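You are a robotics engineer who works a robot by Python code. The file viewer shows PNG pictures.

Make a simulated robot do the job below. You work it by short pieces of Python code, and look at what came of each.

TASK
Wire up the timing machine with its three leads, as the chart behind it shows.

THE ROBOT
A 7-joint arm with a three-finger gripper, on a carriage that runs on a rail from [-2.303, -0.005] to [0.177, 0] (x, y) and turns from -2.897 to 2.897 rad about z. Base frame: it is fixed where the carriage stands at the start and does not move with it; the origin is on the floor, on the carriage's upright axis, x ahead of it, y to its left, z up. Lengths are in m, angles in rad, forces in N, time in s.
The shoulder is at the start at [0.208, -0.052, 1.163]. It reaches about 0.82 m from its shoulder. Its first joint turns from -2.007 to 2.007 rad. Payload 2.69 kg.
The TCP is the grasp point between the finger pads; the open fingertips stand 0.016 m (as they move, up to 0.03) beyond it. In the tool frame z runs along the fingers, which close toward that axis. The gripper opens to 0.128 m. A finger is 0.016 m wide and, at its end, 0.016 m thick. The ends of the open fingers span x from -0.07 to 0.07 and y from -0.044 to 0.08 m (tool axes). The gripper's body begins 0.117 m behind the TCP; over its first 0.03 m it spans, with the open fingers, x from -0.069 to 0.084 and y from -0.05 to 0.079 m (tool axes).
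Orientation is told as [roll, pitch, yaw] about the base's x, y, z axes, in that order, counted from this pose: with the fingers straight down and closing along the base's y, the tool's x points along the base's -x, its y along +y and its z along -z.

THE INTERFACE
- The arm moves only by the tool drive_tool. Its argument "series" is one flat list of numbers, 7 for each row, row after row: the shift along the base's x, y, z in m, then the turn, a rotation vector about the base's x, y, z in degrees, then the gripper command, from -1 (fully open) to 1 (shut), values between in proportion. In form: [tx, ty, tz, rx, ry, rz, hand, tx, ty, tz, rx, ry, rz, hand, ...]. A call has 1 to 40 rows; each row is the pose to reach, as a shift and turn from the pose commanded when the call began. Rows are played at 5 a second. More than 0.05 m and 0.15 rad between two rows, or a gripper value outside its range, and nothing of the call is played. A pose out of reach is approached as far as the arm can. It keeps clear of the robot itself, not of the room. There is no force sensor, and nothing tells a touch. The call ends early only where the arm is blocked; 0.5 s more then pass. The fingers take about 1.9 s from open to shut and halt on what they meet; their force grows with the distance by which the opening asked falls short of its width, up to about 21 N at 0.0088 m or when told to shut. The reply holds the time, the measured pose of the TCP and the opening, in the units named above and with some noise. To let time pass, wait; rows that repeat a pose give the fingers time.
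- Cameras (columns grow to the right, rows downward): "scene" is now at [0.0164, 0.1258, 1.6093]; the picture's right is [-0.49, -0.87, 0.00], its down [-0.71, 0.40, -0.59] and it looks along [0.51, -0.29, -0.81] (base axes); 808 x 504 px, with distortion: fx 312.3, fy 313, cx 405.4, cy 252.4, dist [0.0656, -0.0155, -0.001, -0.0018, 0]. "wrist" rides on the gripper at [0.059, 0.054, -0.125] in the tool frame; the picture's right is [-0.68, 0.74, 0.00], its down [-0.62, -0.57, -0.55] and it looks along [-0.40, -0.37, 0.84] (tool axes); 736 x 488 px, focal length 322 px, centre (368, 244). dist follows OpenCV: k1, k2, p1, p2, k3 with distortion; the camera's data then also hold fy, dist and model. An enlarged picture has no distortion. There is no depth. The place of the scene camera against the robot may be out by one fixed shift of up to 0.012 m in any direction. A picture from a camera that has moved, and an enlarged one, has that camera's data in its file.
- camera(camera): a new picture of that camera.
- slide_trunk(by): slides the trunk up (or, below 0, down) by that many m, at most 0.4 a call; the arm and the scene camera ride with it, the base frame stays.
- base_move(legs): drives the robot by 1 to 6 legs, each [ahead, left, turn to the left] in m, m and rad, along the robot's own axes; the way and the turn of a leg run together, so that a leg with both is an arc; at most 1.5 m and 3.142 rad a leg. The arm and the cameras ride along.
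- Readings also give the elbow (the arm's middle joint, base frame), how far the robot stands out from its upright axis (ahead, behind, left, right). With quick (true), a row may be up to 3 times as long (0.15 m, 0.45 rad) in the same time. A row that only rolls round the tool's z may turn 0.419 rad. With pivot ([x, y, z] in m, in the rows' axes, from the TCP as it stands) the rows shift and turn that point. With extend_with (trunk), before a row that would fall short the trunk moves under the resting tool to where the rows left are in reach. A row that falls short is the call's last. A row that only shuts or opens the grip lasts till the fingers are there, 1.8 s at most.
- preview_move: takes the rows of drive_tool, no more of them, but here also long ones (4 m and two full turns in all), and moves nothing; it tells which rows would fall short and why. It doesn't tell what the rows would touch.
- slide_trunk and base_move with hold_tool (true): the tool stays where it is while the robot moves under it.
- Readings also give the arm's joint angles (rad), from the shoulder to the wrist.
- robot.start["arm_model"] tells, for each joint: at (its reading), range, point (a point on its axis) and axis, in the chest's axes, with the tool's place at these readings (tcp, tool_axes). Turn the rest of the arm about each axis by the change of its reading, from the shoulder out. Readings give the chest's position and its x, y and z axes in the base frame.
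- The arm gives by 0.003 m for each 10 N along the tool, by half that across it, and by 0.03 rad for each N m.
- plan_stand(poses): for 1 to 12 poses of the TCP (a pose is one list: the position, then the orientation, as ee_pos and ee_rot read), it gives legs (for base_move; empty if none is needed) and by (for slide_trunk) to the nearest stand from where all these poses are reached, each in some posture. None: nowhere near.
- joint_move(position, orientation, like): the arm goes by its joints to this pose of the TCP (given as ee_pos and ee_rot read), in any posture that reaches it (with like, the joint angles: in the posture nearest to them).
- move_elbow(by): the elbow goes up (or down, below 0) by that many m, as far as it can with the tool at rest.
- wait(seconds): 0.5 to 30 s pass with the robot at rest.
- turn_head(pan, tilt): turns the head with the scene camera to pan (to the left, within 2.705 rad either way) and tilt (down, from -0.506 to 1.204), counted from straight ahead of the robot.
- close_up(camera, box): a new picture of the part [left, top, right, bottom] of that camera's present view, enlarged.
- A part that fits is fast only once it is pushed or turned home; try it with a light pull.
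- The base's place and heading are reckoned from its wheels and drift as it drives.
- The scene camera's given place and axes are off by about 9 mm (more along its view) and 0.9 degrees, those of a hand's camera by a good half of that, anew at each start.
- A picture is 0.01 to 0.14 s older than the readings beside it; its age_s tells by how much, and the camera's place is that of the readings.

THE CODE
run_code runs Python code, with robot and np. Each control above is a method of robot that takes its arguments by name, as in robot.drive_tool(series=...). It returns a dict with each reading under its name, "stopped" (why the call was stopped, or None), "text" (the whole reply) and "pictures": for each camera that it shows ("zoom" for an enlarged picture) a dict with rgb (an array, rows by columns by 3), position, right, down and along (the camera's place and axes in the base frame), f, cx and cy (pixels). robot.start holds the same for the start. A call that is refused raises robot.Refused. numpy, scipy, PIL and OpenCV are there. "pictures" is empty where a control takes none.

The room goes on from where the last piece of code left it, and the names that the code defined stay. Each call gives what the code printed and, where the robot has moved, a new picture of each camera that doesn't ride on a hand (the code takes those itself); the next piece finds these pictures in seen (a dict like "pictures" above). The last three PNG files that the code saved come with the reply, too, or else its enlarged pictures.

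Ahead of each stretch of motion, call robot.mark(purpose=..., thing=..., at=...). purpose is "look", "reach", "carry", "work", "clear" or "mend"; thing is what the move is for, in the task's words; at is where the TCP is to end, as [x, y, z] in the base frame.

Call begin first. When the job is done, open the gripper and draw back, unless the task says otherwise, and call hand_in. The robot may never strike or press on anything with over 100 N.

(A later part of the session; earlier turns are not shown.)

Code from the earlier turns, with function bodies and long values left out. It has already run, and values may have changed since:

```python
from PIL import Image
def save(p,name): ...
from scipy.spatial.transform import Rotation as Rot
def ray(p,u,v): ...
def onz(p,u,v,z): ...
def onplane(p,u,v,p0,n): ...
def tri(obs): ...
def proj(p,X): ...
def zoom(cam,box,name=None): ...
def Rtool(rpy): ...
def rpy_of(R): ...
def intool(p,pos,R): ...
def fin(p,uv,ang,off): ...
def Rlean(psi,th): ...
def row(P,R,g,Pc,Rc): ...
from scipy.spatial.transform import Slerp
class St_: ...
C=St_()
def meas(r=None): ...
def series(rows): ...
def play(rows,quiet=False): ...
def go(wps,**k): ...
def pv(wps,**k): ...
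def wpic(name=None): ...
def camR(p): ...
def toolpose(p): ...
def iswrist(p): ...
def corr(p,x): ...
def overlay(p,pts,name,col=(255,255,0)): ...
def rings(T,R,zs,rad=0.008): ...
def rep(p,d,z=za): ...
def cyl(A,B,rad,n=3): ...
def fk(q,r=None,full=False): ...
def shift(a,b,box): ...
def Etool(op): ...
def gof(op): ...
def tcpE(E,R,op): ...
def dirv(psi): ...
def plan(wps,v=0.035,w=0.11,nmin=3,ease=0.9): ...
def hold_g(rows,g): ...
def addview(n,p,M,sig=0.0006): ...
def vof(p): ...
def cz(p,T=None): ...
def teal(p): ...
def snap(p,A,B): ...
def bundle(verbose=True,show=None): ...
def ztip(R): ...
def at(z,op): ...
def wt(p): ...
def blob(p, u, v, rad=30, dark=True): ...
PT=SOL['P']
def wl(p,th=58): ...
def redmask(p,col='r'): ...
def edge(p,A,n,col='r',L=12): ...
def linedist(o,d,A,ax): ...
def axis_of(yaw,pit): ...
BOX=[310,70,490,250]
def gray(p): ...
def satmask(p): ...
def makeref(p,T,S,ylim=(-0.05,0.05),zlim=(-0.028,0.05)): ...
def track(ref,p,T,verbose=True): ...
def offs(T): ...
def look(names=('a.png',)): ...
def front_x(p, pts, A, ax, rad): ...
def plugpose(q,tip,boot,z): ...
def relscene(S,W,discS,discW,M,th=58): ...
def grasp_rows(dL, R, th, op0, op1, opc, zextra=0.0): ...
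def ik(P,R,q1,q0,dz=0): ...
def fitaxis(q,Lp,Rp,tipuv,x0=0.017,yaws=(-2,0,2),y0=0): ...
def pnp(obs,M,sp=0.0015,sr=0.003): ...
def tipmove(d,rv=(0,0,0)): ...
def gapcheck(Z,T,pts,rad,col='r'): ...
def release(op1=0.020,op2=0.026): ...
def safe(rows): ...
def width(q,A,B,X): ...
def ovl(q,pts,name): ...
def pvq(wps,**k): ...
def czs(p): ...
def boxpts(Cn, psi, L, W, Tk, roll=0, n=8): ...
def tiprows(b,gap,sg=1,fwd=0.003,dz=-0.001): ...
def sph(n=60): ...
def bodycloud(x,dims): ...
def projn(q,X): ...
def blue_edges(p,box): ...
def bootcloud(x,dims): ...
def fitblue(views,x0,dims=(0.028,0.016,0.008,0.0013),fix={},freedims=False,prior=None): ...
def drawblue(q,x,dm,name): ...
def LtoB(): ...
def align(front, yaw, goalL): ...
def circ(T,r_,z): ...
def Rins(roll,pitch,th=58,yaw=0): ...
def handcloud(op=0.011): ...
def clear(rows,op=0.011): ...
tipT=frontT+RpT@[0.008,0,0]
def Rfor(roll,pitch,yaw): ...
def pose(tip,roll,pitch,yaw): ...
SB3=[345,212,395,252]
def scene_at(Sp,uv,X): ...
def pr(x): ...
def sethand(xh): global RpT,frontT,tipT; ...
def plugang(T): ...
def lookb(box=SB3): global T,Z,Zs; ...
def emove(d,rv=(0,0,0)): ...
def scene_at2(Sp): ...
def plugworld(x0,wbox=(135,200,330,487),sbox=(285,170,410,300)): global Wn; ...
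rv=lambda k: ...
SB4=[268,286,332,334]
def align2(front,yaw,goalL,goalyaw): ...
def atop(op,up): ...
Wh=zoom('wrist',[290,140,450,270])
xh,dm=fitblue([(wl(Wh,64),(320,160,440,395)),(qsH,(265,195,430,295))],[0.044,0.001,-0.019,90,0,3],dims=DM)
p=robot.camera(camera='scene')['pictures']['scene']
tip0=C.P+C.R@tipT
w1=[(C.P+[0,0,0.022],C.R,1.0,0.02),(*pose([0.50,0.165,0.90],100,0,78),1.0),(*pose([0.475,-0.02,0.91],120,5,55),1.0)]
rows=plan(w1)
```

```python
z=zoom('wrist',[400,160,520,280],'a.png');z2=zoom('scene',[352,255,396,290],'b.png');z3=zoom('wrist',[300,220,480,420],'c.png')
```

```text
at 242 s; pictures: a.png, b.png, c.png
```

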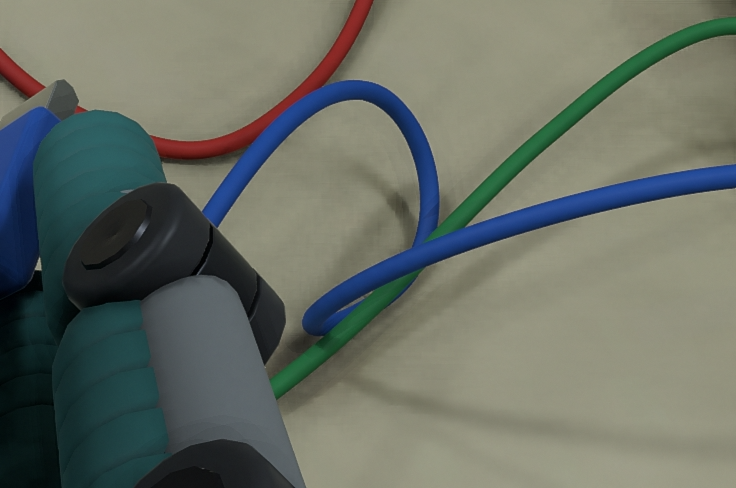

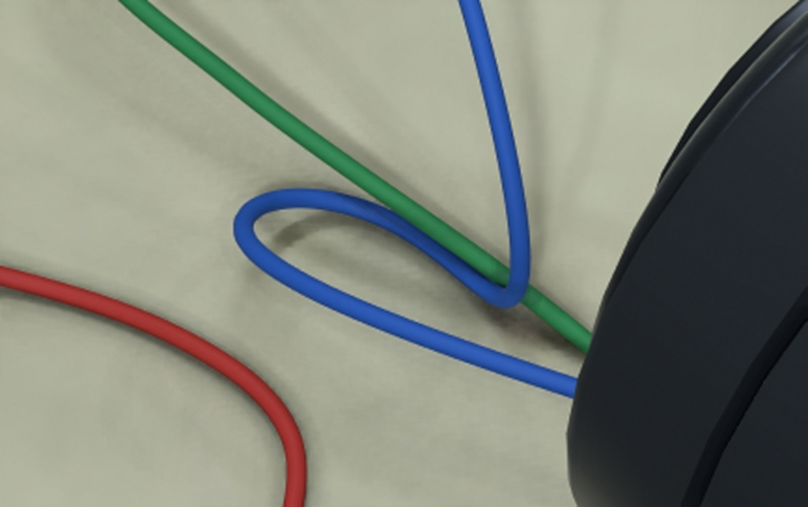

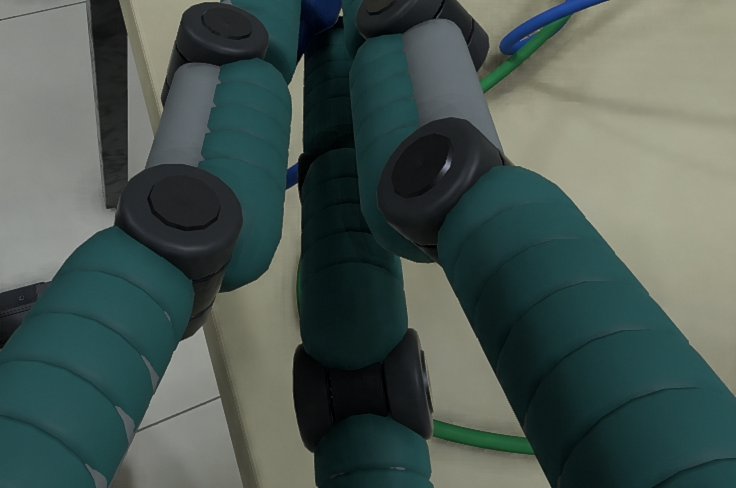

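```python
SB5=[410,178,458,226]
Sd=zoom('scene',SB5,'a.png')
w2=[(*pose([0.555,-0.235,0.91],150,10,25),1.0),(*pose(PT['DATA']+[-0.03,0,0.008],179,10.5,0),1.0,0.025)]
rows=plan(w2);clear(rows);safe(rows)
print(proj(czs(Sd),PT['DATA']))
```

```text
min over table, last, to panels (mm): {'palm': (np.float64(30.7), np.float64(30.7), np.float64(163.6)), 'box': (np.float64(13.1), np.float64(13.1), np.float64(191.7)), 'cam': (np.float64(105.3), np.float64(105.3), np.float64(137.8)), 'wrist': (np.float64(42.8), np.float64(42.8), np.float64(261.5)), 'fing': (np.float64(27.8), np.float64(27.8), np.float64(47.7))}
16 every row is in reach
[374.0611 206.3038]
at 245 s; pictures: scene, a.png
```

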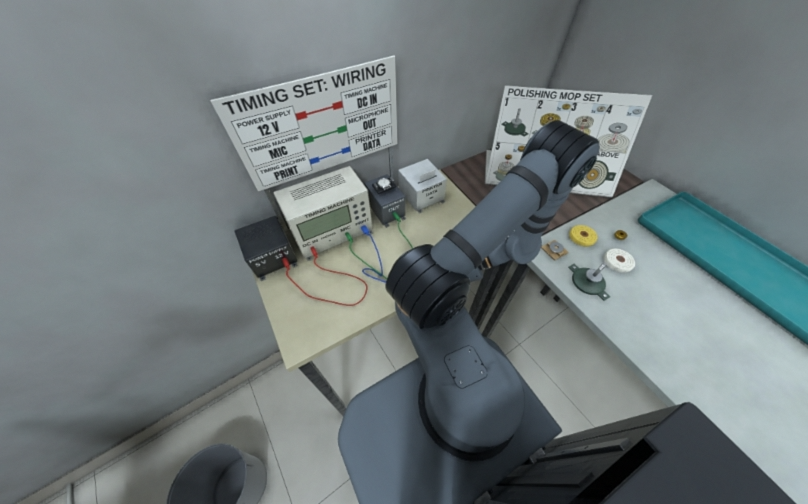

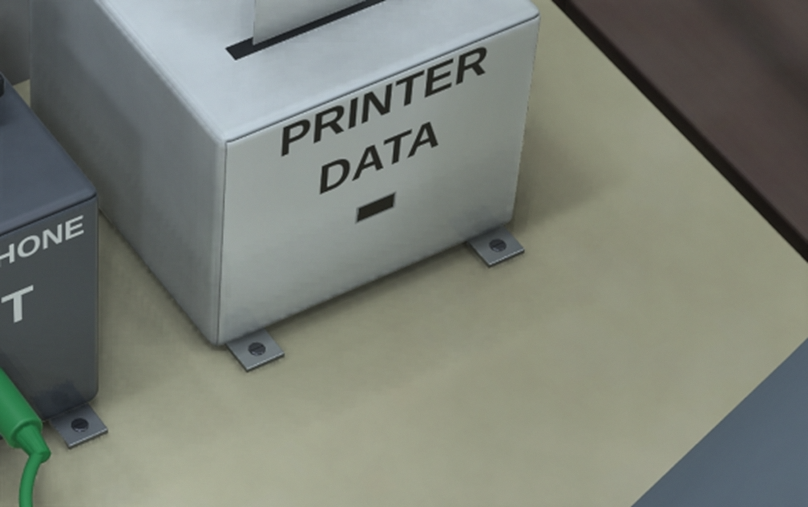

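```python
play(rows)
Wr=zoom('wrist',BOX,'a.png');Mr=meas();Sr=zoom('scene',SB5,'b.png');Wfull=wpic('c.png')
```

```text
t 250.5 stopped None pos [ 0.63   -0.331   0.8936] err mm [-0.8686 -0.6479 -0.2407] rot err deg [-0.02  0.32 -0.26] open 0.0116
  q [0.466, 0.859, 1.461, 1.424, 0.848, 1.676, -0.147] elbow [0.3575, -0.3515, 1.1729] chest [0.0862, -0.0009, 1.1757]
at 251 s; pictures: scene, a.png, b.png, c.png
```

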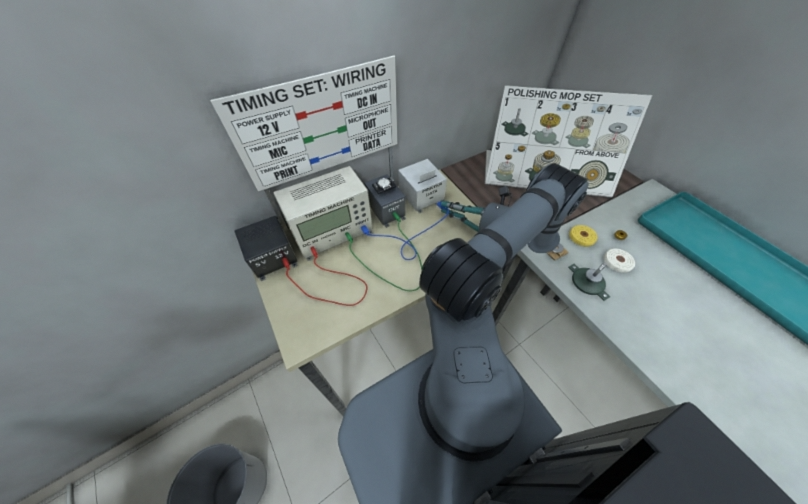

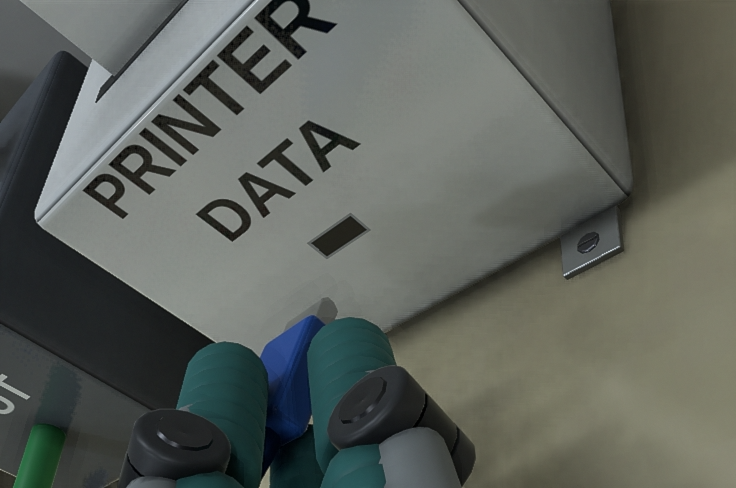

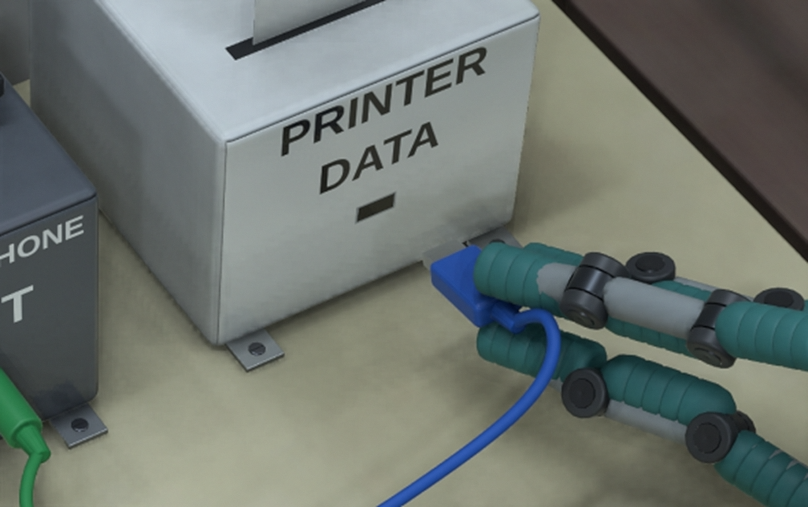

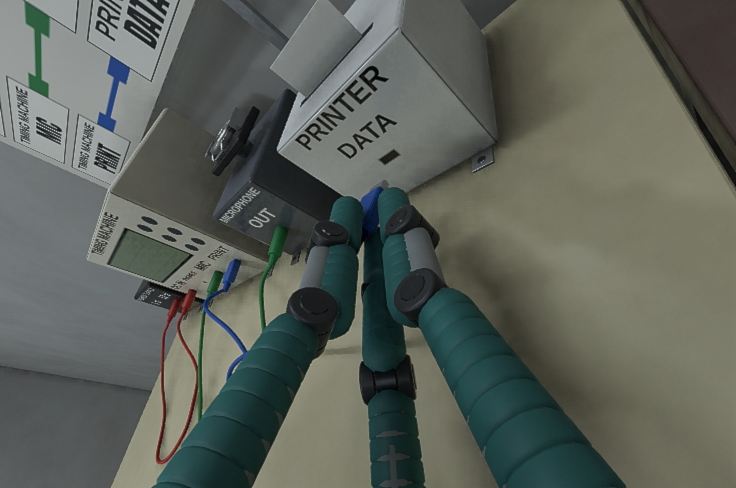

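```python
q=cz(Wr,Mr);qf=cz(Wfull,Mr)
for k in ('DATA','prR'): print(k,proj(q,PT[k]))
for k in ('micR','prL','micL','tmR','prR'): print(k,proj(qf,PT[k]))
Wm=zoom('wrist',[275,235,315,275],'a.png');print(proj(cz(Wm,Mr),PT['micR']),proj(cz(Wm,Mr),PT['prL']))
Ws=zoom('wrist',[370,138,410,178],'b.png');Wp=zoom('wrist',[463,140,503,180],'c.png')
print(proj(cz(Ws,Mr),PT['DATA']),proj(cz(Wp,Mr),PT['prR']))
```

```text
DATA [341.3345 234.6937]
prR [592.0376 239.818 ]
micR [330.1814 239.5283]
prL [378.172  214.1183]
micL [295.7112 257.8969]
tmR [269.3624 271.9048]
prR [482.6617 158.4634]
[797.2298  55.2468] [1382.6935 -254.744 ]
[370.2157 226.6308] [363.8226 225.291 ]
at 254 s; pictures: a.png, b.png, c.png
```

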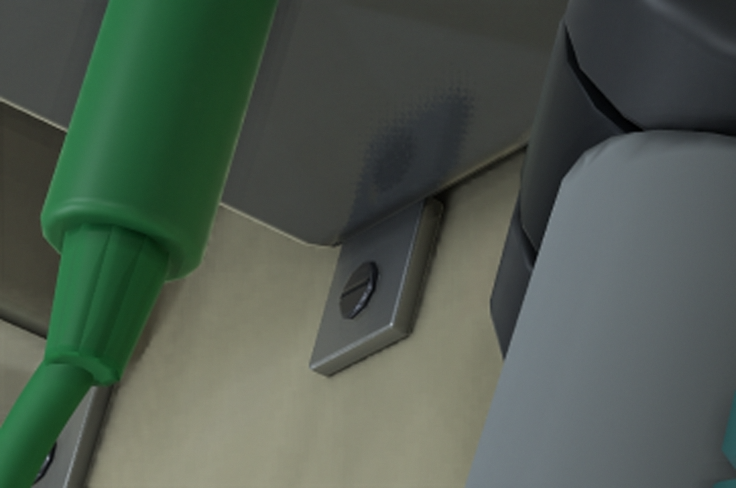

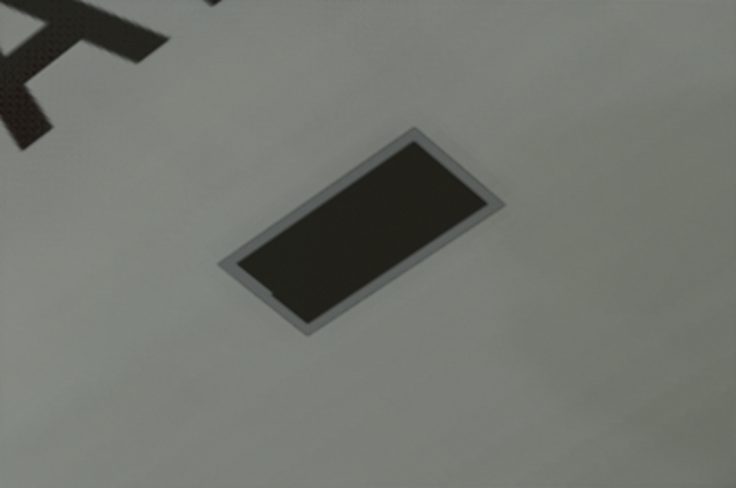

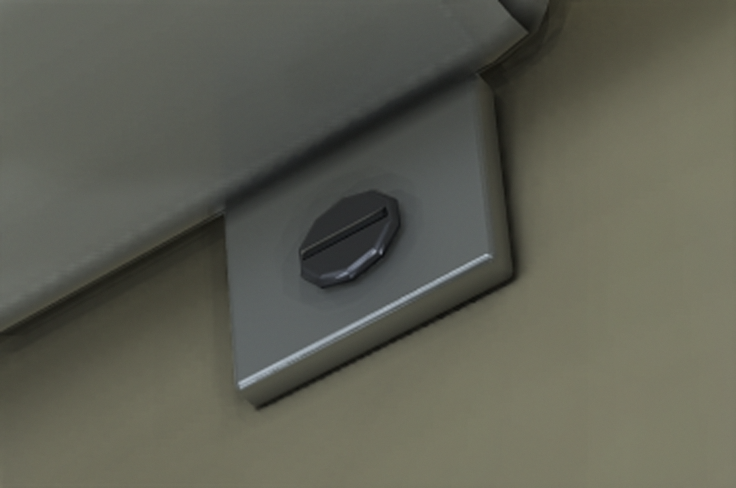

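```python
cs=np.array([(236.5,263.5),(413.5,141),(488,204),(307.5,324)])
def xing(a,b,c,d):
    t=np.linalg.solve(np.array([b-a,c-d]).T,c-a);return a+t[0]*(b-a)
cc=xing(cs[0],cs[2],cs[1],cs[3]);print(cc,proj(cz(Wm,Mr),PT['micL']))
Tr=pnp([('DATA',Ws,*cc),('prR',Wp,348,235),('micL',Wm,357,289)],Mr)
Sx=onplane(cz(Ws,Tr),*cc,PT['DATA'],[1,0,0]);print(Sx,(Sx-PT['DATA'])*1e3)
print([((onplane(cz(Ws,Tr),*c,Sx,[1,0,0])-Sx)*1e3).round(2) for c in cs])
ref=makeref(Wr,Tr,Sx,ylim=(-0.036,0.036),zlim=(-0.025,0.045));print(len(ref['X']))
Sn=Sd;bs=(375.8,207.2)
def scene_at2(Sp):
    dx,dy,sc=shift(Sn,Sp,(270,50,490,185));return scene_at(Sp,(bs[0]+dx,bs[1]+dy),ref['S'])
SB3=SB5
T,Z=look();Zs=zoom('scene',SB5,'b.png')
xw=plugworld(xh,wbox=(135,200,420,487),sbox=(415,235,520,335))
```

```text
[359.3831 234.4283] [376.7079 279.3358]
pnp dev [ 0.4124 -0.205  -0.3198] [-0.2438 -0.0243 -0.2185] res [-1.   0.1  0.4  0.   0.6 -0.3]
[ 0.7126 -0.3136  0.875 ] [ 0.     -0.1226 -0.0768]
[array([0.  , 6.54, 2.82]), array([ 0.  , -6.61,  2.84]), array([ 0.  , -6.66, -2.87]), array([ 0.  ,  6.71, -2.88])]
38
track n 38 rms px 0.013930561352680115 dev from reading [ 0.519  -0.1285 -0.3218] [-0.2803 -0.0551 -0.1296]
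hole - tip mm [30.2865  1.0656 -7.1859]
scene shift [0.4019 0.2795 0.1611]
front mm [ 43.4   1.  -18.1] roll,pitch(down),yaw [86.8  0.8  2.9] dims [28.  16.   8.2  1.3] med 0.31
world angles [176.4  11.   -2.4] front - slot [-38.7799  -1.8865   8.6517]
at 257 s; pictures: a.png, b.png, c.png
```

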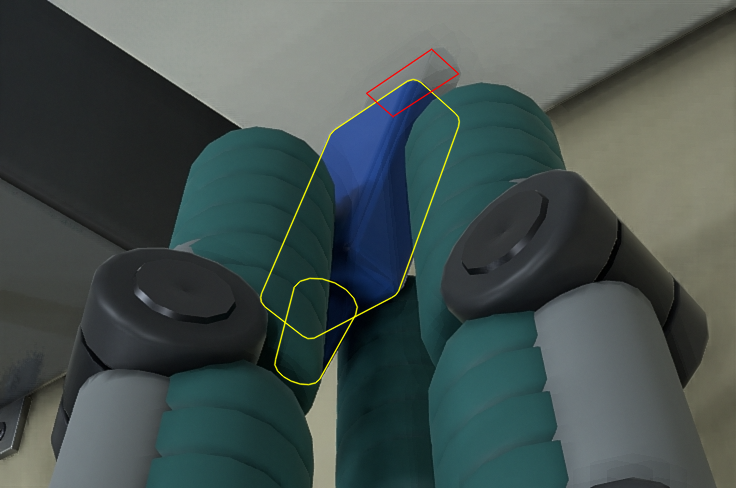

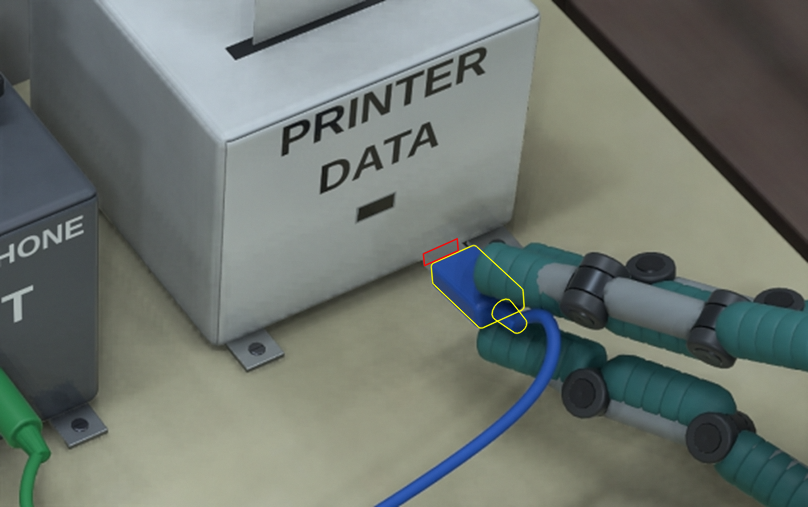

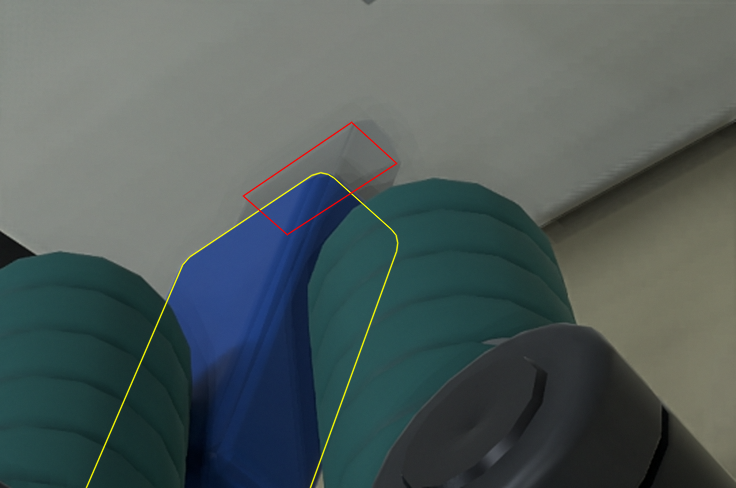

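```python
sethand(xw)
o=offs(T);print(o*1e3,plugang(T))
Rt=Rfor(180,10.5,0);dR=Rot.from_matrix(Rt@T[1].T).as_rotvec();print(np.degrees(dR))
P,R=tipmove(o+[-0.003,0,0.0006],np.degrees(dR))
rows=plan([(P,R,1.0,0.012)]);clear(rows);safe(rows);play(rows)
lookb(SB5)
xw2=plugworld(xw,wbox=(135,200,420,487),sbox=(365,190,480,290))
```

```text
[30.9327  2.2191 -7.1312] [176.4  11.   -2.4]
[ 3.5367 -0.531   1.7538]
min over table, last, to panels (mm): {'palm': (np.float64(18.2), np.float64(18.2), np.float64(132.9)), 'box': (np.float64(0.1), np.float64(0.1), np.float64(160.4)), 'cam': (np.float64(89.9), np.float64(89.9), np.float64(106.8)), 'wrist': (np.float64(25.4), np.float64(25.4), np.float64(229.9)), 'fing': (np.float64(19.9), np.float64(19.9), np.float64(19.1))}
5 every row is in reach
t 261.0 stopped None pos [ 0.6584 -0.3308  0.8858] err mm [-0.8217 -0.4869 -0.0016] rot err deg [-0.41  0.57 -0.15] open 0.0116
  q [0.501, 0.744, 1.541, 1.267, 0.866, 1.714, -0.037] elbow [0.3737, -0.3479, 1.1472] chest [0.0859, -0.0004, 1.1758]
track n 35 rms px 0.023949176157415764 dev from reading [-0.0256 -0.8088 -0.3095] [-0.2817  0.0512 -0.4126]
hole - tip mm [ 3.4857  0.7227 -0.4138]
plug angles [179.6  10.8  -0.3]
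min over table, last, to panels (mm): {'palm': (np.float64(19.7), np.float64(19.7), np.float64(134.2)), 'box': (np.float64(1.9), np.float64(1.9), np.float64(162.5)), 'cam': (np.float64(91.8), np.float64(91.8), np.float64(107.9)), 'wrist': (np.float64(29.3), np.float64(29.3), np.float64(231.3)), 'fing': (np.float64(19.8), np.float64(19.8), np.float64(20.1))}
scene shift [0.3618 0.3093 0.1096]
front mm [ 43.4   0.9 -18.2] roll,pitch(down),yaw [87.   1.   2.8] dims [28.  16.   8.2  1.3] med 0.26
world angles [179.9  11.   -0.1] front - slot [-11.3155  -0.5681   1.8162]
at 262 s; pictures: scene, a.png, b.png, c.png
```

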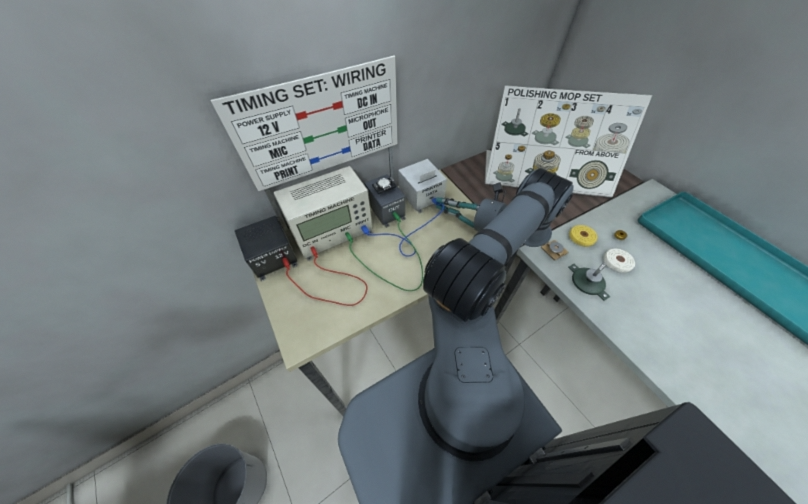

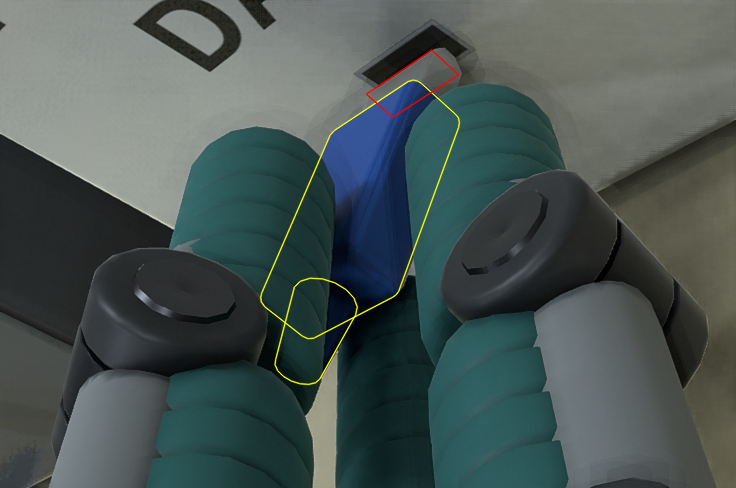

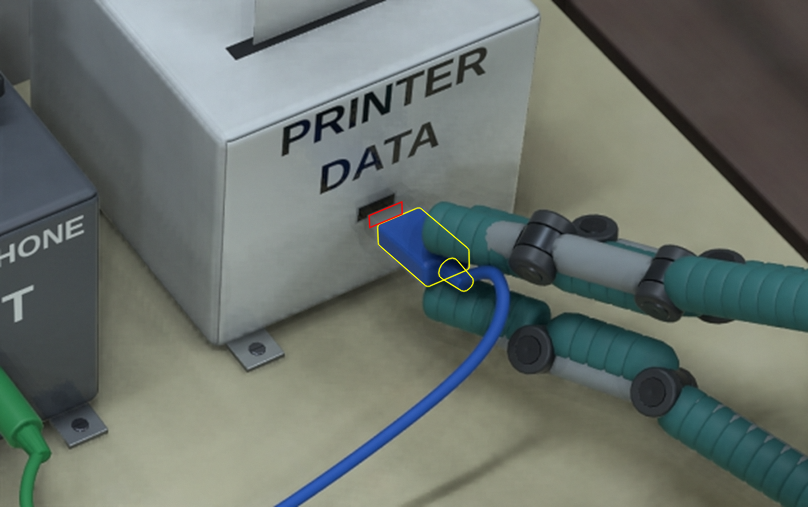

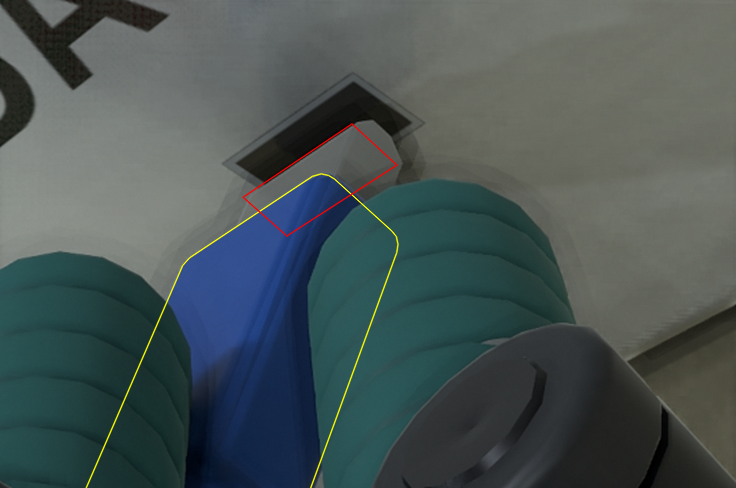

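```python
sethand(xw2);o=offs(T);print(o*1e3)
ET=Etool(0.0116);print('E-slot',(T[0]+T[1]@ET-ref['S'])*1e3)
robot.mark(purpose='work',thing='push the blue plug into the printer DATA socket',at=[0.670,-0.330,0.881])
P1,R1=tipmove(o+[-0.0012,0,0.0001],[0,0.8,0]);P2,R2=tipmove(o+[0.0022,0,-0.0002],[0,0.8,0])
rows=plan([(P1,R1,1.0,0.003),(P2,R2,1.0,0.002)]);clear(rows);safe(rows);play(rows)
lookb(SB5)
xw3=plugworld(xw2,wbox=(135,200,420,487),sbox=(355,180,470,280))
```

```text
[ 3.4615  0.5818 -0.2949]
E-slot [-33.0074  -0.2716   6.2267]
min over table, last, to panels (mm): {'palm': (np.float64(19.2), np.float64(19.9), np.float64(126.6)), 'box': (np.float64(1.2), np.float64(2.0), np.float64(155.1)), 'cam': (np.float64(90.8), np.float64(91.3), np.float64(99.9)), 'wrist': (np.float64(27.4), np.float64(29.2), np.float64(223.2)), 'fing': (np.float64(20.4), np.float64(20.4), np.float64(13.4))}
5 every row is in reach
t 263.6 stopped None pos [ 0.6619 -0.3308  0.8863] err mm [-3.12   -1.0687  0.2866] rot err deg [-0.11 -0.13  0.17] open 0.0116
  q [0.506, 0.724, 1.548, 1.243, 0.866, 1.717, -0.014] elbow [0.3768, -0.3466, 1.1452] chest [0.0847, 0.001, 1.1751]
track n 33 rms px 0.02176358576741677 dev from reading [ 1.1469 -0.4678 -0.5528] [-0.2013  0.0384 -0.1809]
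hole - tip mm [-1.0272 -0.3057 -0.5858]
plug angles [-179.7   11.1    0.5]
min over table, last, to panels (mm): {'palm': (np.float64(19.8), np.float64(19.8), np.float64(128.6)), 'box': (np.float64(1.9), np.float64(1.9), np.float64(157.0)), 'cam': (np.float64(91.5), np.float64(91.5), np.float64(102.0)), 'wrist': (np.float64(29.2), np.float64(29.2), np.float64(225.3)), 'fing': (np.float64(20.1), np.float64(20.1), np.float64(15.4))}
scene shift [ 0.4731 -0.1572  0.4888]
front mm [ 43.5   1.  -18.1] roll,pitch(down),yaw [87.5  0.7  2.9] dims [28.  16.   8.2  1.3] med 0.37
world angles [-179.3   10.9    0.2] front - slot [-6.7833  0.1081  2.1601]
at 265 s; pictures: scene, a.png, b.png, c.png
```

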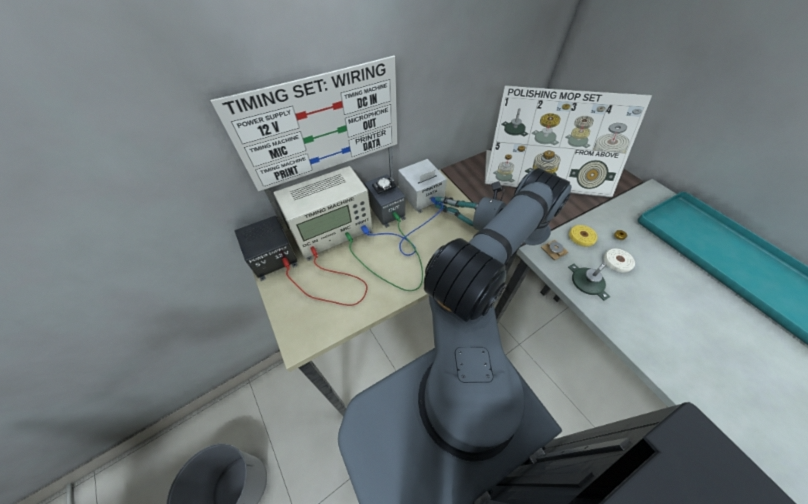

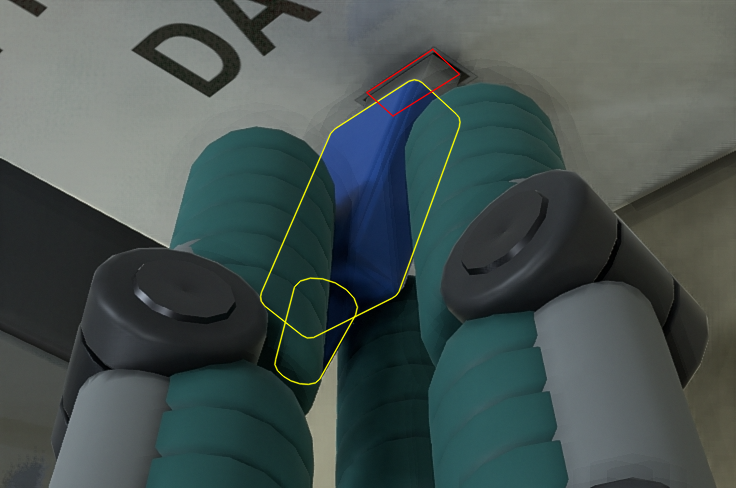

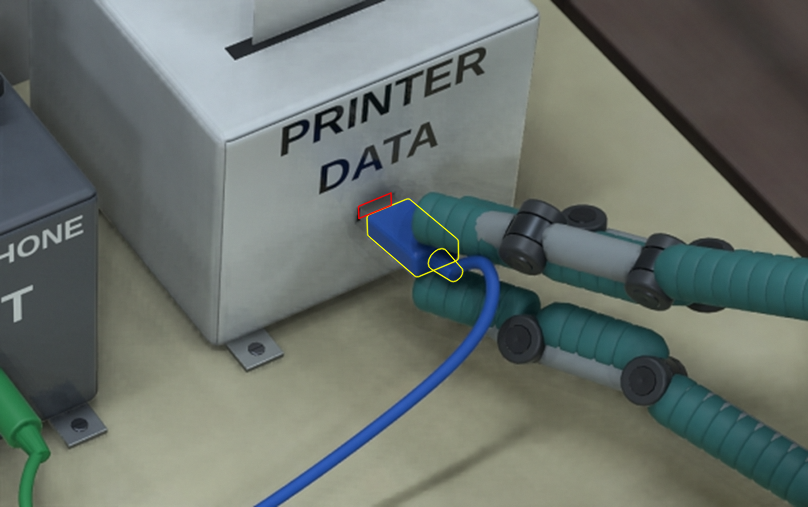

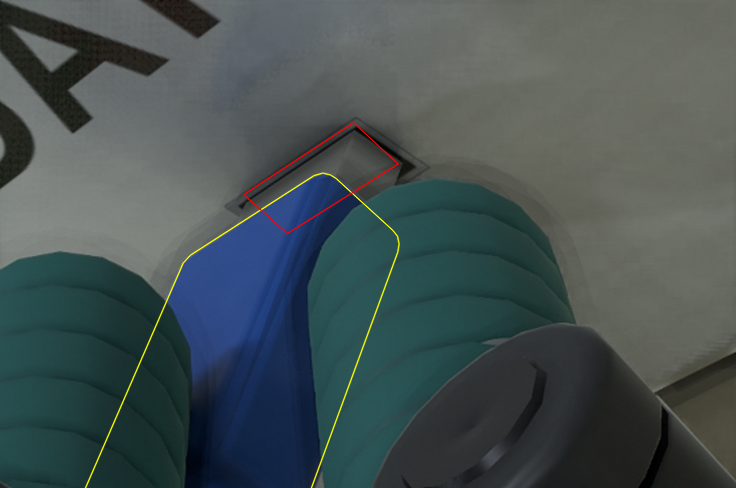

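```python
P1,R1=emove([0.6,0,-3.6],[0,2.2,0])
rows=plan([(P1,R1,1.0,0.002)]);clear(rows);safe(rows);play(rows)
lookb(SB5)
xw4=plugworld(xw3+[0,0,0,0,0,-3],wbox=(135,200,420,487),sbox=(355,180,470,280));print('E-slot',(T[0]+T[1]@ET-ref['S'])*1e3)
```

```text
min over table, last, to panels (mm): {'palm': (np.float64(20.3), np.float64(21.5), np.float64(124.2)), 'box': (np.float64(2.5), np.float64(4.0), np.float64(155.2)), 'cam': (np.float64(91.5), np.float64(91.9), np.float64(96.0)), 'wrist': (np.float64(30.8), np.float64(36.4), np.float64(219.6)), 'fing': (np.float64(18.5), np.float64(18.5), np.float64(12.8))}
4 every row is in reach
t 268.1 stopped None pos [ 0.6636 -0.3318  0.8864] err mm [-2.1937 -2.0687  3.1827] rot err deg [ 0.45 -0.64  0.2 ] open 0.0116
  q [0.503, 0.724, 1.534, 1.251, 0.871, 1.693, 0.024] elbow [0.3791, -0.3467, 1.1516] chest [0.0842, 0.001, 1.1752]
track n 33 rms px 0.030564649123348886 dev from reading [-0.1385  0.3296 -1.3731] [-0.2461 -0.0353 -0.2807]
hole - tip mm [-1.158  -0.1415  1.3958]
plug angles [-179.2   12.7    0.6]
min over table, last, to panels (mm): {'palm': (np.float64(21.8), np.float64(21.8), np.float64(127.2)), 'box': (np.float64(4.1), np.float64(4.1), np.float64(157.7)), 'cam': (np.float64(92.3), np.float64(92.3), np.float64(99.5)), 'wrist': (np.float64(34.7), np.float64(34.7), np.float64(223.0)), 'fing': (np.float64(20.1), np.float64(20.1), np.float64(15.1))}
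scene shift [ 0.433  -0.1274  0.4373]
front mm [ 43.3   2.2 -18.4] roll,pitch(down),yaw [87.4  1.   6.2] dims [28.  16.   8.2  1.3] med 0.34
world angles [-178.9    9.3    0.4] front - slot [-6.4347  0.2113  1.7141]
E-slot [-28.199    0.1097   5.4163]
at 269 s; pictures: scene, a.png, b.png, c.png
```

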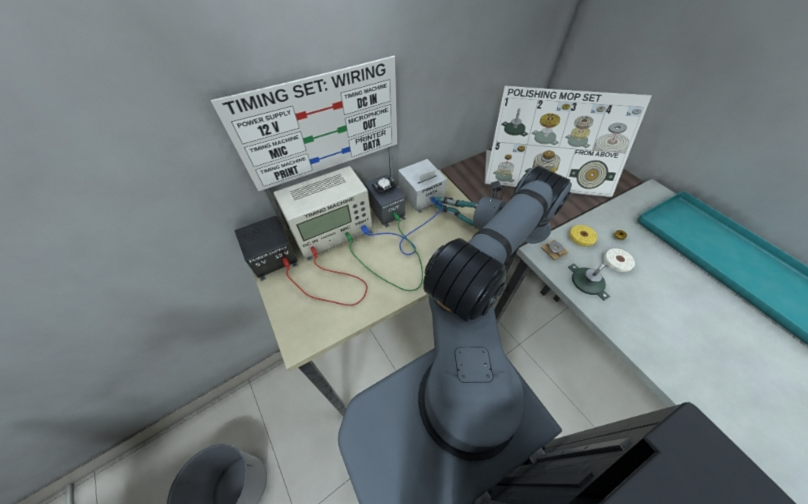

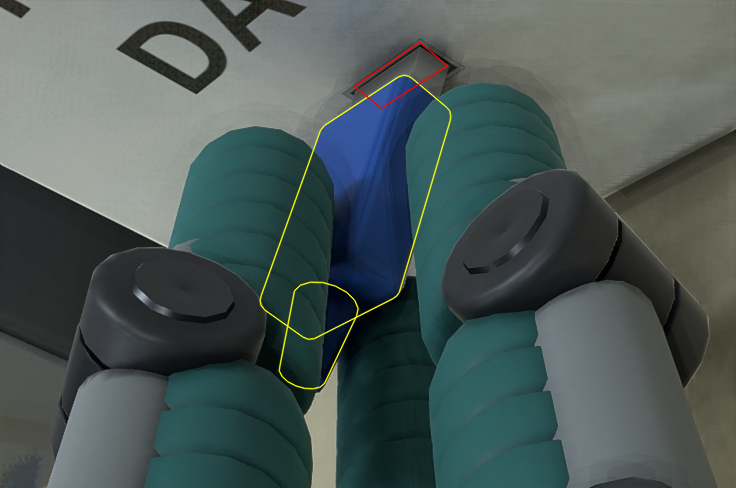

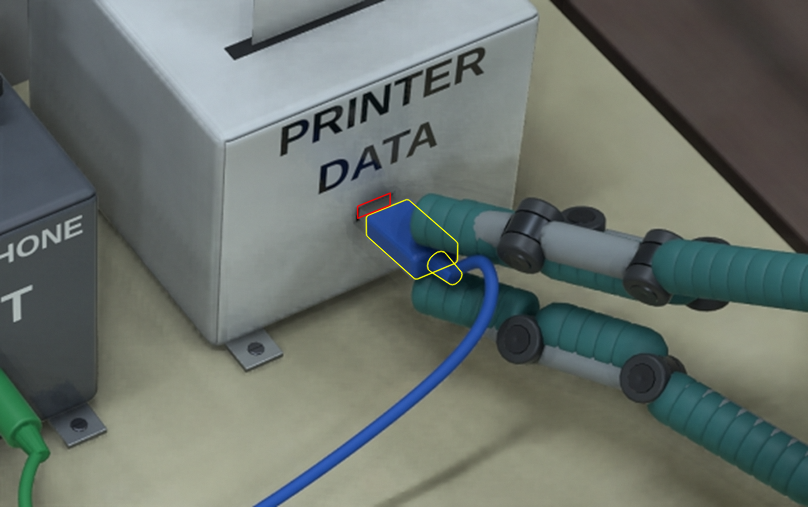

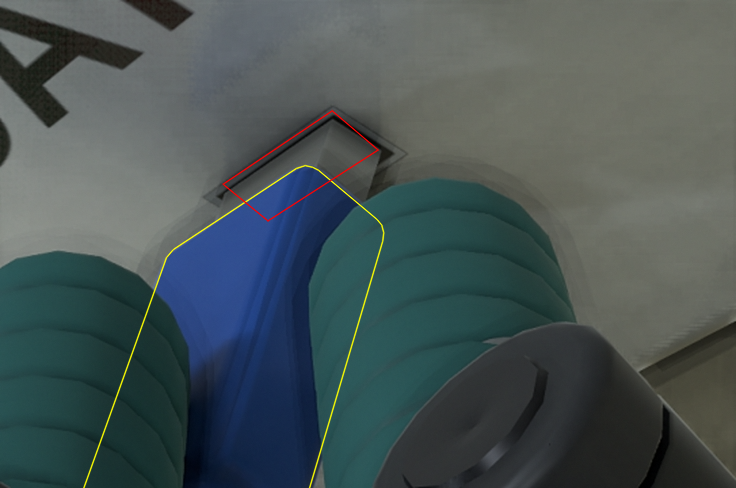

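```python
P1,R1=emove([-0.6,0,0],[0,0,0]);P2,R2=emove([-0.3,0,-2.8],[0,1.5,0])
g1=gof(0.0108)
rows=[(P1,R1,g1)]*2+[( (P1+P2)/2,Slerp([0,1],Rot.from_matrix(np.array([R1,R2])))(0.5).as_matrix(),g1),(P2,R2,g1),(P2,R2,g1)];clear(rows);safe(rows);play(rows)
lookb(SB5)
xw5=plugworld(xw4+[0,0.002,0,0,0,5],wbox=(135,200,420,487),sbox=(355,180,470,280));print('E-slot',(T[0]+T[1]@ET-ref['S'])*1e3)
```

```text
min over table, last, to panels (mm): {'palm': (np.float64(21.5), np.float64(22.2), np.float64(123.0)), 'box': (np.float64(4.0), np.float64(5.1), np.float64(156.3)), 'cam': (np.float64(91.8), np.float64(91.8), np.float64(94.0)), 'wrist': (np.float64(36.4), np.float64(40.9), np.float64(217.8)), 'fing': (np.float64(16.8), np.float64(16.8), np.float64(13.1))}
5 every row is in reach
t 272.6 stopped None pos [ 0.6631 -0.3305  0.8799] err mm [-2.5297 -0.7687 -1.0612] rot err deg [ 0.1  -0.59  0.3 ] open 0.0141
  q [0.499, 0.724, 1.527, 1.257, 0.873, 1.66, 0.051] elbow [0.3831, -0.3463, 1.1506] chest [0.0844, 0.0012, 1.1751]
track n 33 rms px 0.02726848441278662 dev from reading [ 0.2097 -0.4395  0.5616] [-0.2733  0.0366 -0.1548]
hole - tip mm [-0.591  -0.7843  7.5003]
plug angles [-179.6   14.3    0.7]
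min over table, last, to panels (mm): {'palm': (np.float64(20.8), np.float64(20.8), np.float64(125.6)), 'box': (np.float64(3.5), np.float64(3.5), np.float64(158.4)), 'cam': (np.float64(90.9), np.float64(90.9), np.float64(96.8)), 'wrist': (np.float64(38.2), np.float64(38.2), np.float64(220.5)), 'fing': (np.float64(16.1), np.float64(16.1), np.float64(15.4))}
scene shift [ 0.4731 -0.1572  0.4888]
front mm [ 42.1   6.5 -18.1] roll,pitch(down),yaw [86.9 -1.8 17.4] dims [28.  16.   8.2  1.3] med 0.34
world angles [180.   -0.1  -2.9] front - slot [-6.7862  0.3165  0.2064]
E-slot [-28.5609   0.6877   0.1416]
at 273 s; pictures: scene, a.png, b.png, c.png
```

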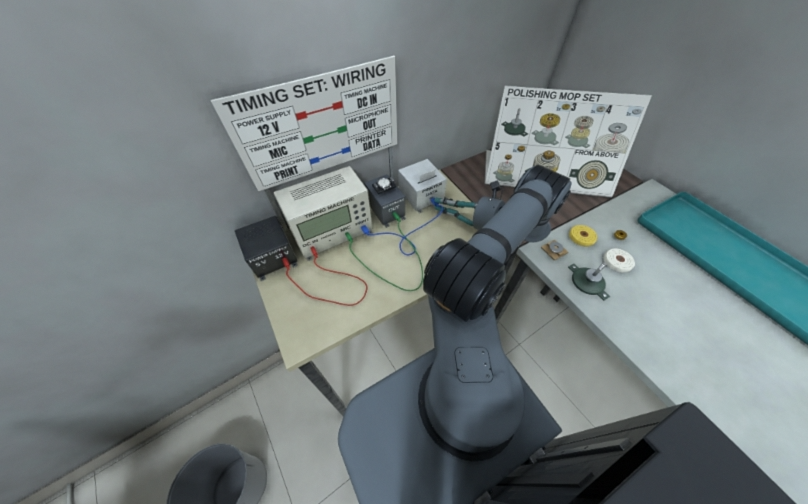

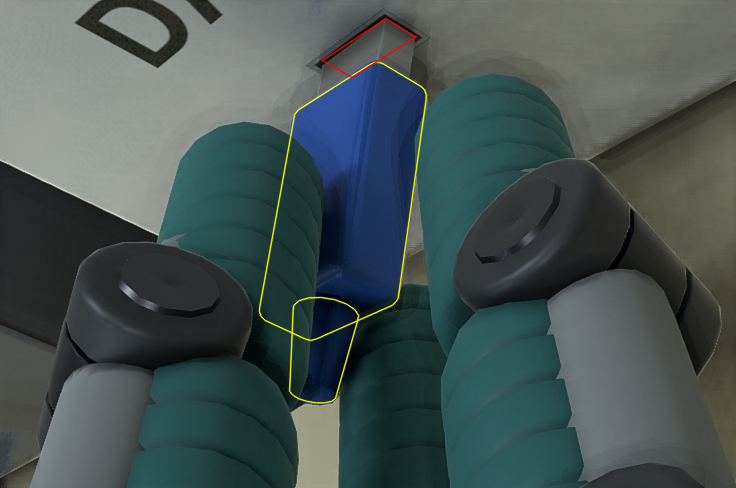

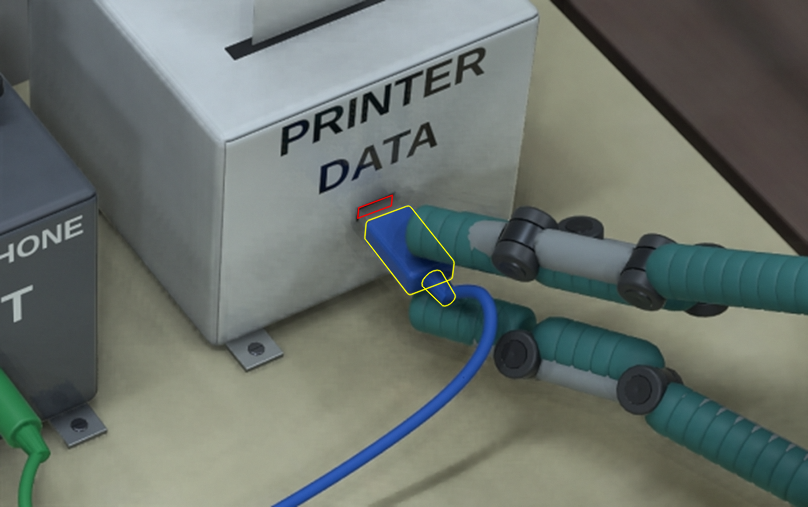

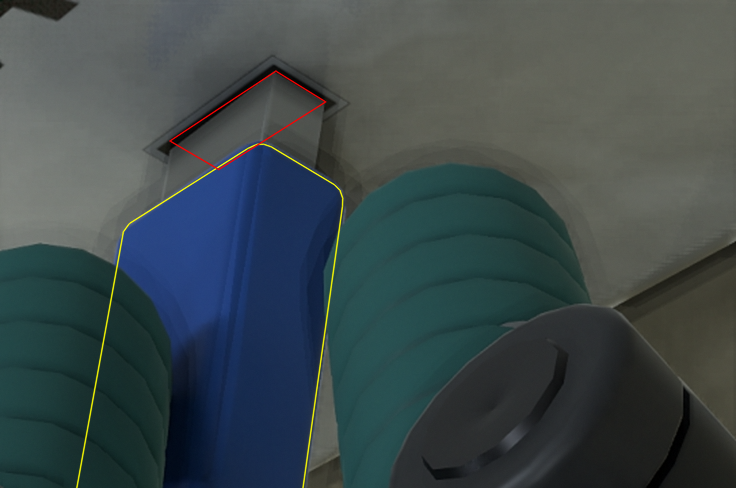

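```python
g2=gof(0.0075)
P1,R1=emove([2.0,-0.8,-0.3],[0,0.2,0]);P2,R2=emove([7.0,-1.0,-0.8],[0,0.5,0])
rows=plan([(P1,R1,g2,0.0012),(P2,R2,g2,0.002)]);clear(rows);safe(rows);play(rows)
lookb(SB5)
xw6=plugworld(xw5,wbox=(100,150,420,487),sbox=(345,180,470,290));print('E-slot',(T[0]+T[1]@ET-ref['S'])*1e3)
```

```text
min over table, last, to panels (mm): {'palm': (np.float64(22.2), np.float64(22.6), np.float64(115.5)), 'box': (np.float64(5.1), np.float64(5.5), np.float64(149.8)), 'cam': (np.float64(91.8), np.float64(91.9), np.float64(86.2)), 'wrist': (np.float64(41.0), np.float64(42.5), np.float64(210.0)), 'fing': (np.float64(16.2), np.float64(16.2), np.float64(6.1))}
7 every row is in reach
t 274.2 stopped None pos [ 0.6658 -0.3308  0.8806] err mm [-6.8782 -0.0687  0.2583] rot err deg [ 0.24 -0.41  0.47] open 0.0138
  q [0.499, 0.714, 1.522, 1.246, 0.876, 1.648, 0.08] elbow [0.3831, -0.347, 1.1521] chest [0.0829, 0.0005, 1.1759]
track n 33 rms px 0.028799309619017777 dev from reading [ 0.5874 -0.9775  0.0395] [-0.2438  0.0256 -0.2222]
hole - tip mm [-3.4835 -0.0734  7.8447]
plug angles [-179.4   15.     0.8]
min over table, last, to panels (mm): {'palm': (np.float64(22.1), np.float64(22.1), np.float64(121.8)), 'box': (np.float64(5.0), np.float64(5.0), np.float64(155.6)), 'cam': (np.float64(91.7), np.float64(91.7), np.float64(92.6)), 'wrist': (np.float64(41.1), np.float64(41.1), np.float64(216.3)), 'fing': (np.float64(16.6), np.float64(16.6), np.float64(12.3))}
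scene shift [-0.0175 -0.1772  0.0944]
front mm [ 41.9   6.8 -18.6] roll,pitch(down),yaw [88.1  0.1 18.3] dims [28.  16.   8.2  1.3] med 0.38
world angles [-178.7   -0.5   -1. ] front - slot [-3.8562  0.0535  0.3652]
E-slot [-25.5777  -0.0977   0.1336]
at 276 s; pictures: scene, a.png, b.png, c.png
```

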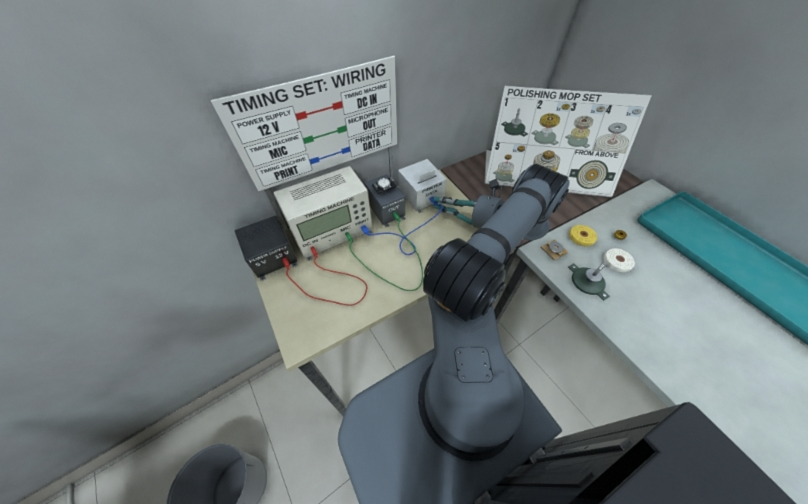

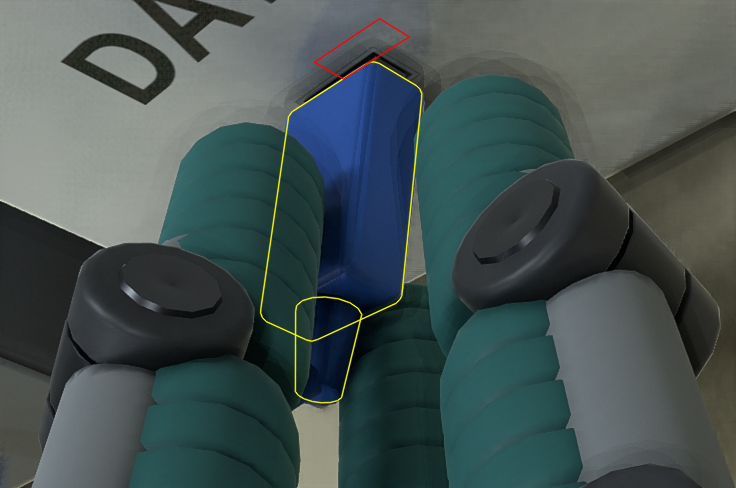

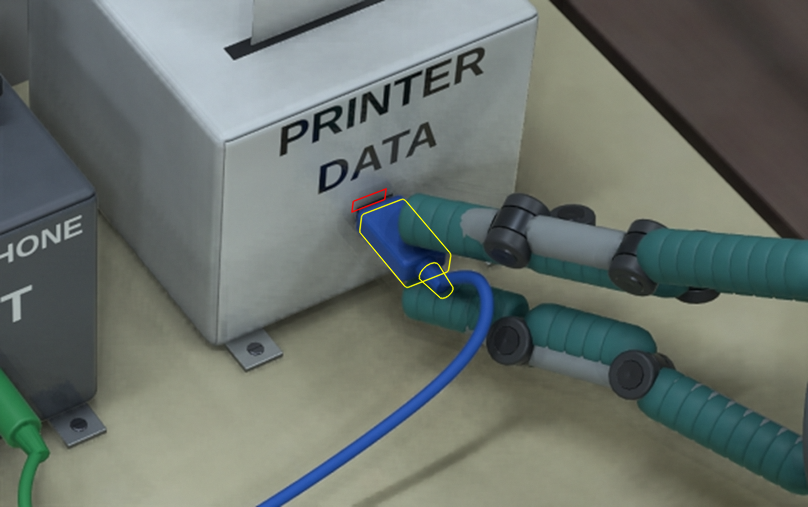

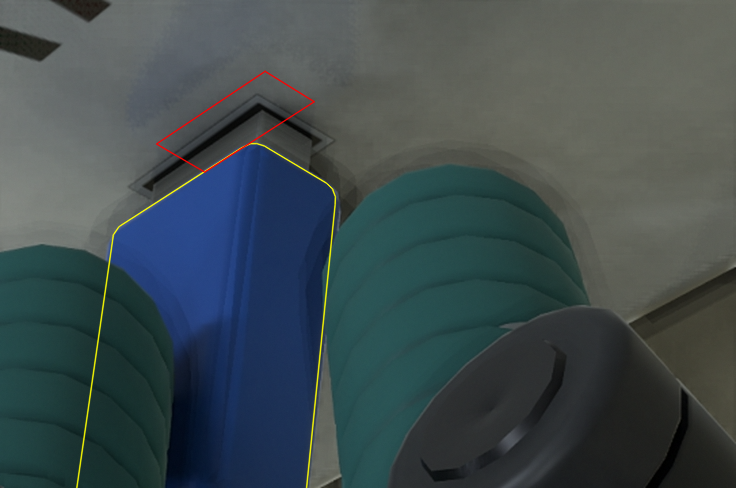

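```python
P2,R2=emove([5.5,0,0],[0,0,0])
rows=plan([(P2,R2,g2,0.002)]);safe(rows);play(rows)
lookb(SB5)
xw7=plugworld(xw6,wbox=(100,150,420,487),sbox=(340,175,470,290));print('E-slot',(T[0]+T[1]@ET-ref['S'])*1e3)
```

```text
5 every row is in reach
t 278.9 stopped None pos [ 0.6704 -0.3325  0.8812] err mm [-7.7782 -1.7687  0.8583] rot err deg [ 0.17 -0.34  0.37] open 0.0138
  q [0.497, 0.707, 1.524, 1.236, 0.885, 1.644, 0.091] elbow [0.3864, -0.3461, 1.1552] chest [0.0827, 0.0005, 1.1759]
track n 33 rms px 0.025707620016135024 dev from reading [-0.1119  0.5685 -0.4404] [-0.2313 -0.0064 -0.1621]
hole - tip mm [-7.3871  0.1306  7.781 ]
plug angles [-179.4   15.     0.8]
min over table, last, to panels (mm): {'palm': (np.float64(22.4), np.float64(22.4), np.float64(117.9)), 'box': (np.float64(5.3), np.float64(5.3), np.float64(151.7)), 'cam': (np.float64(92.0), np.float64(92.0), np.float64(88.7)), 'wrist': (np.float64(41.5), np.float64(41.5), np.float64(212.4)), 'fing': (np.float64(16.7), np.float64(16.7), np.float64(8.4))}
scene shift [-0.187  -0.4355  0.1124]
front mm [ 42.    6.7 -18.9] roll,pitch(down),yaw [88.3  0.8 18. ] dims [28.  16.   8.2  1.3] med 0.32
world angles [-178.6   -0.2   -0.3] front - slot [0.0979 0.1191 0.3231]
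E-slot [-21.6684  -0.2724   0.2186]
at 280 s; pictures: scene, a.png, b.png, c.png
```

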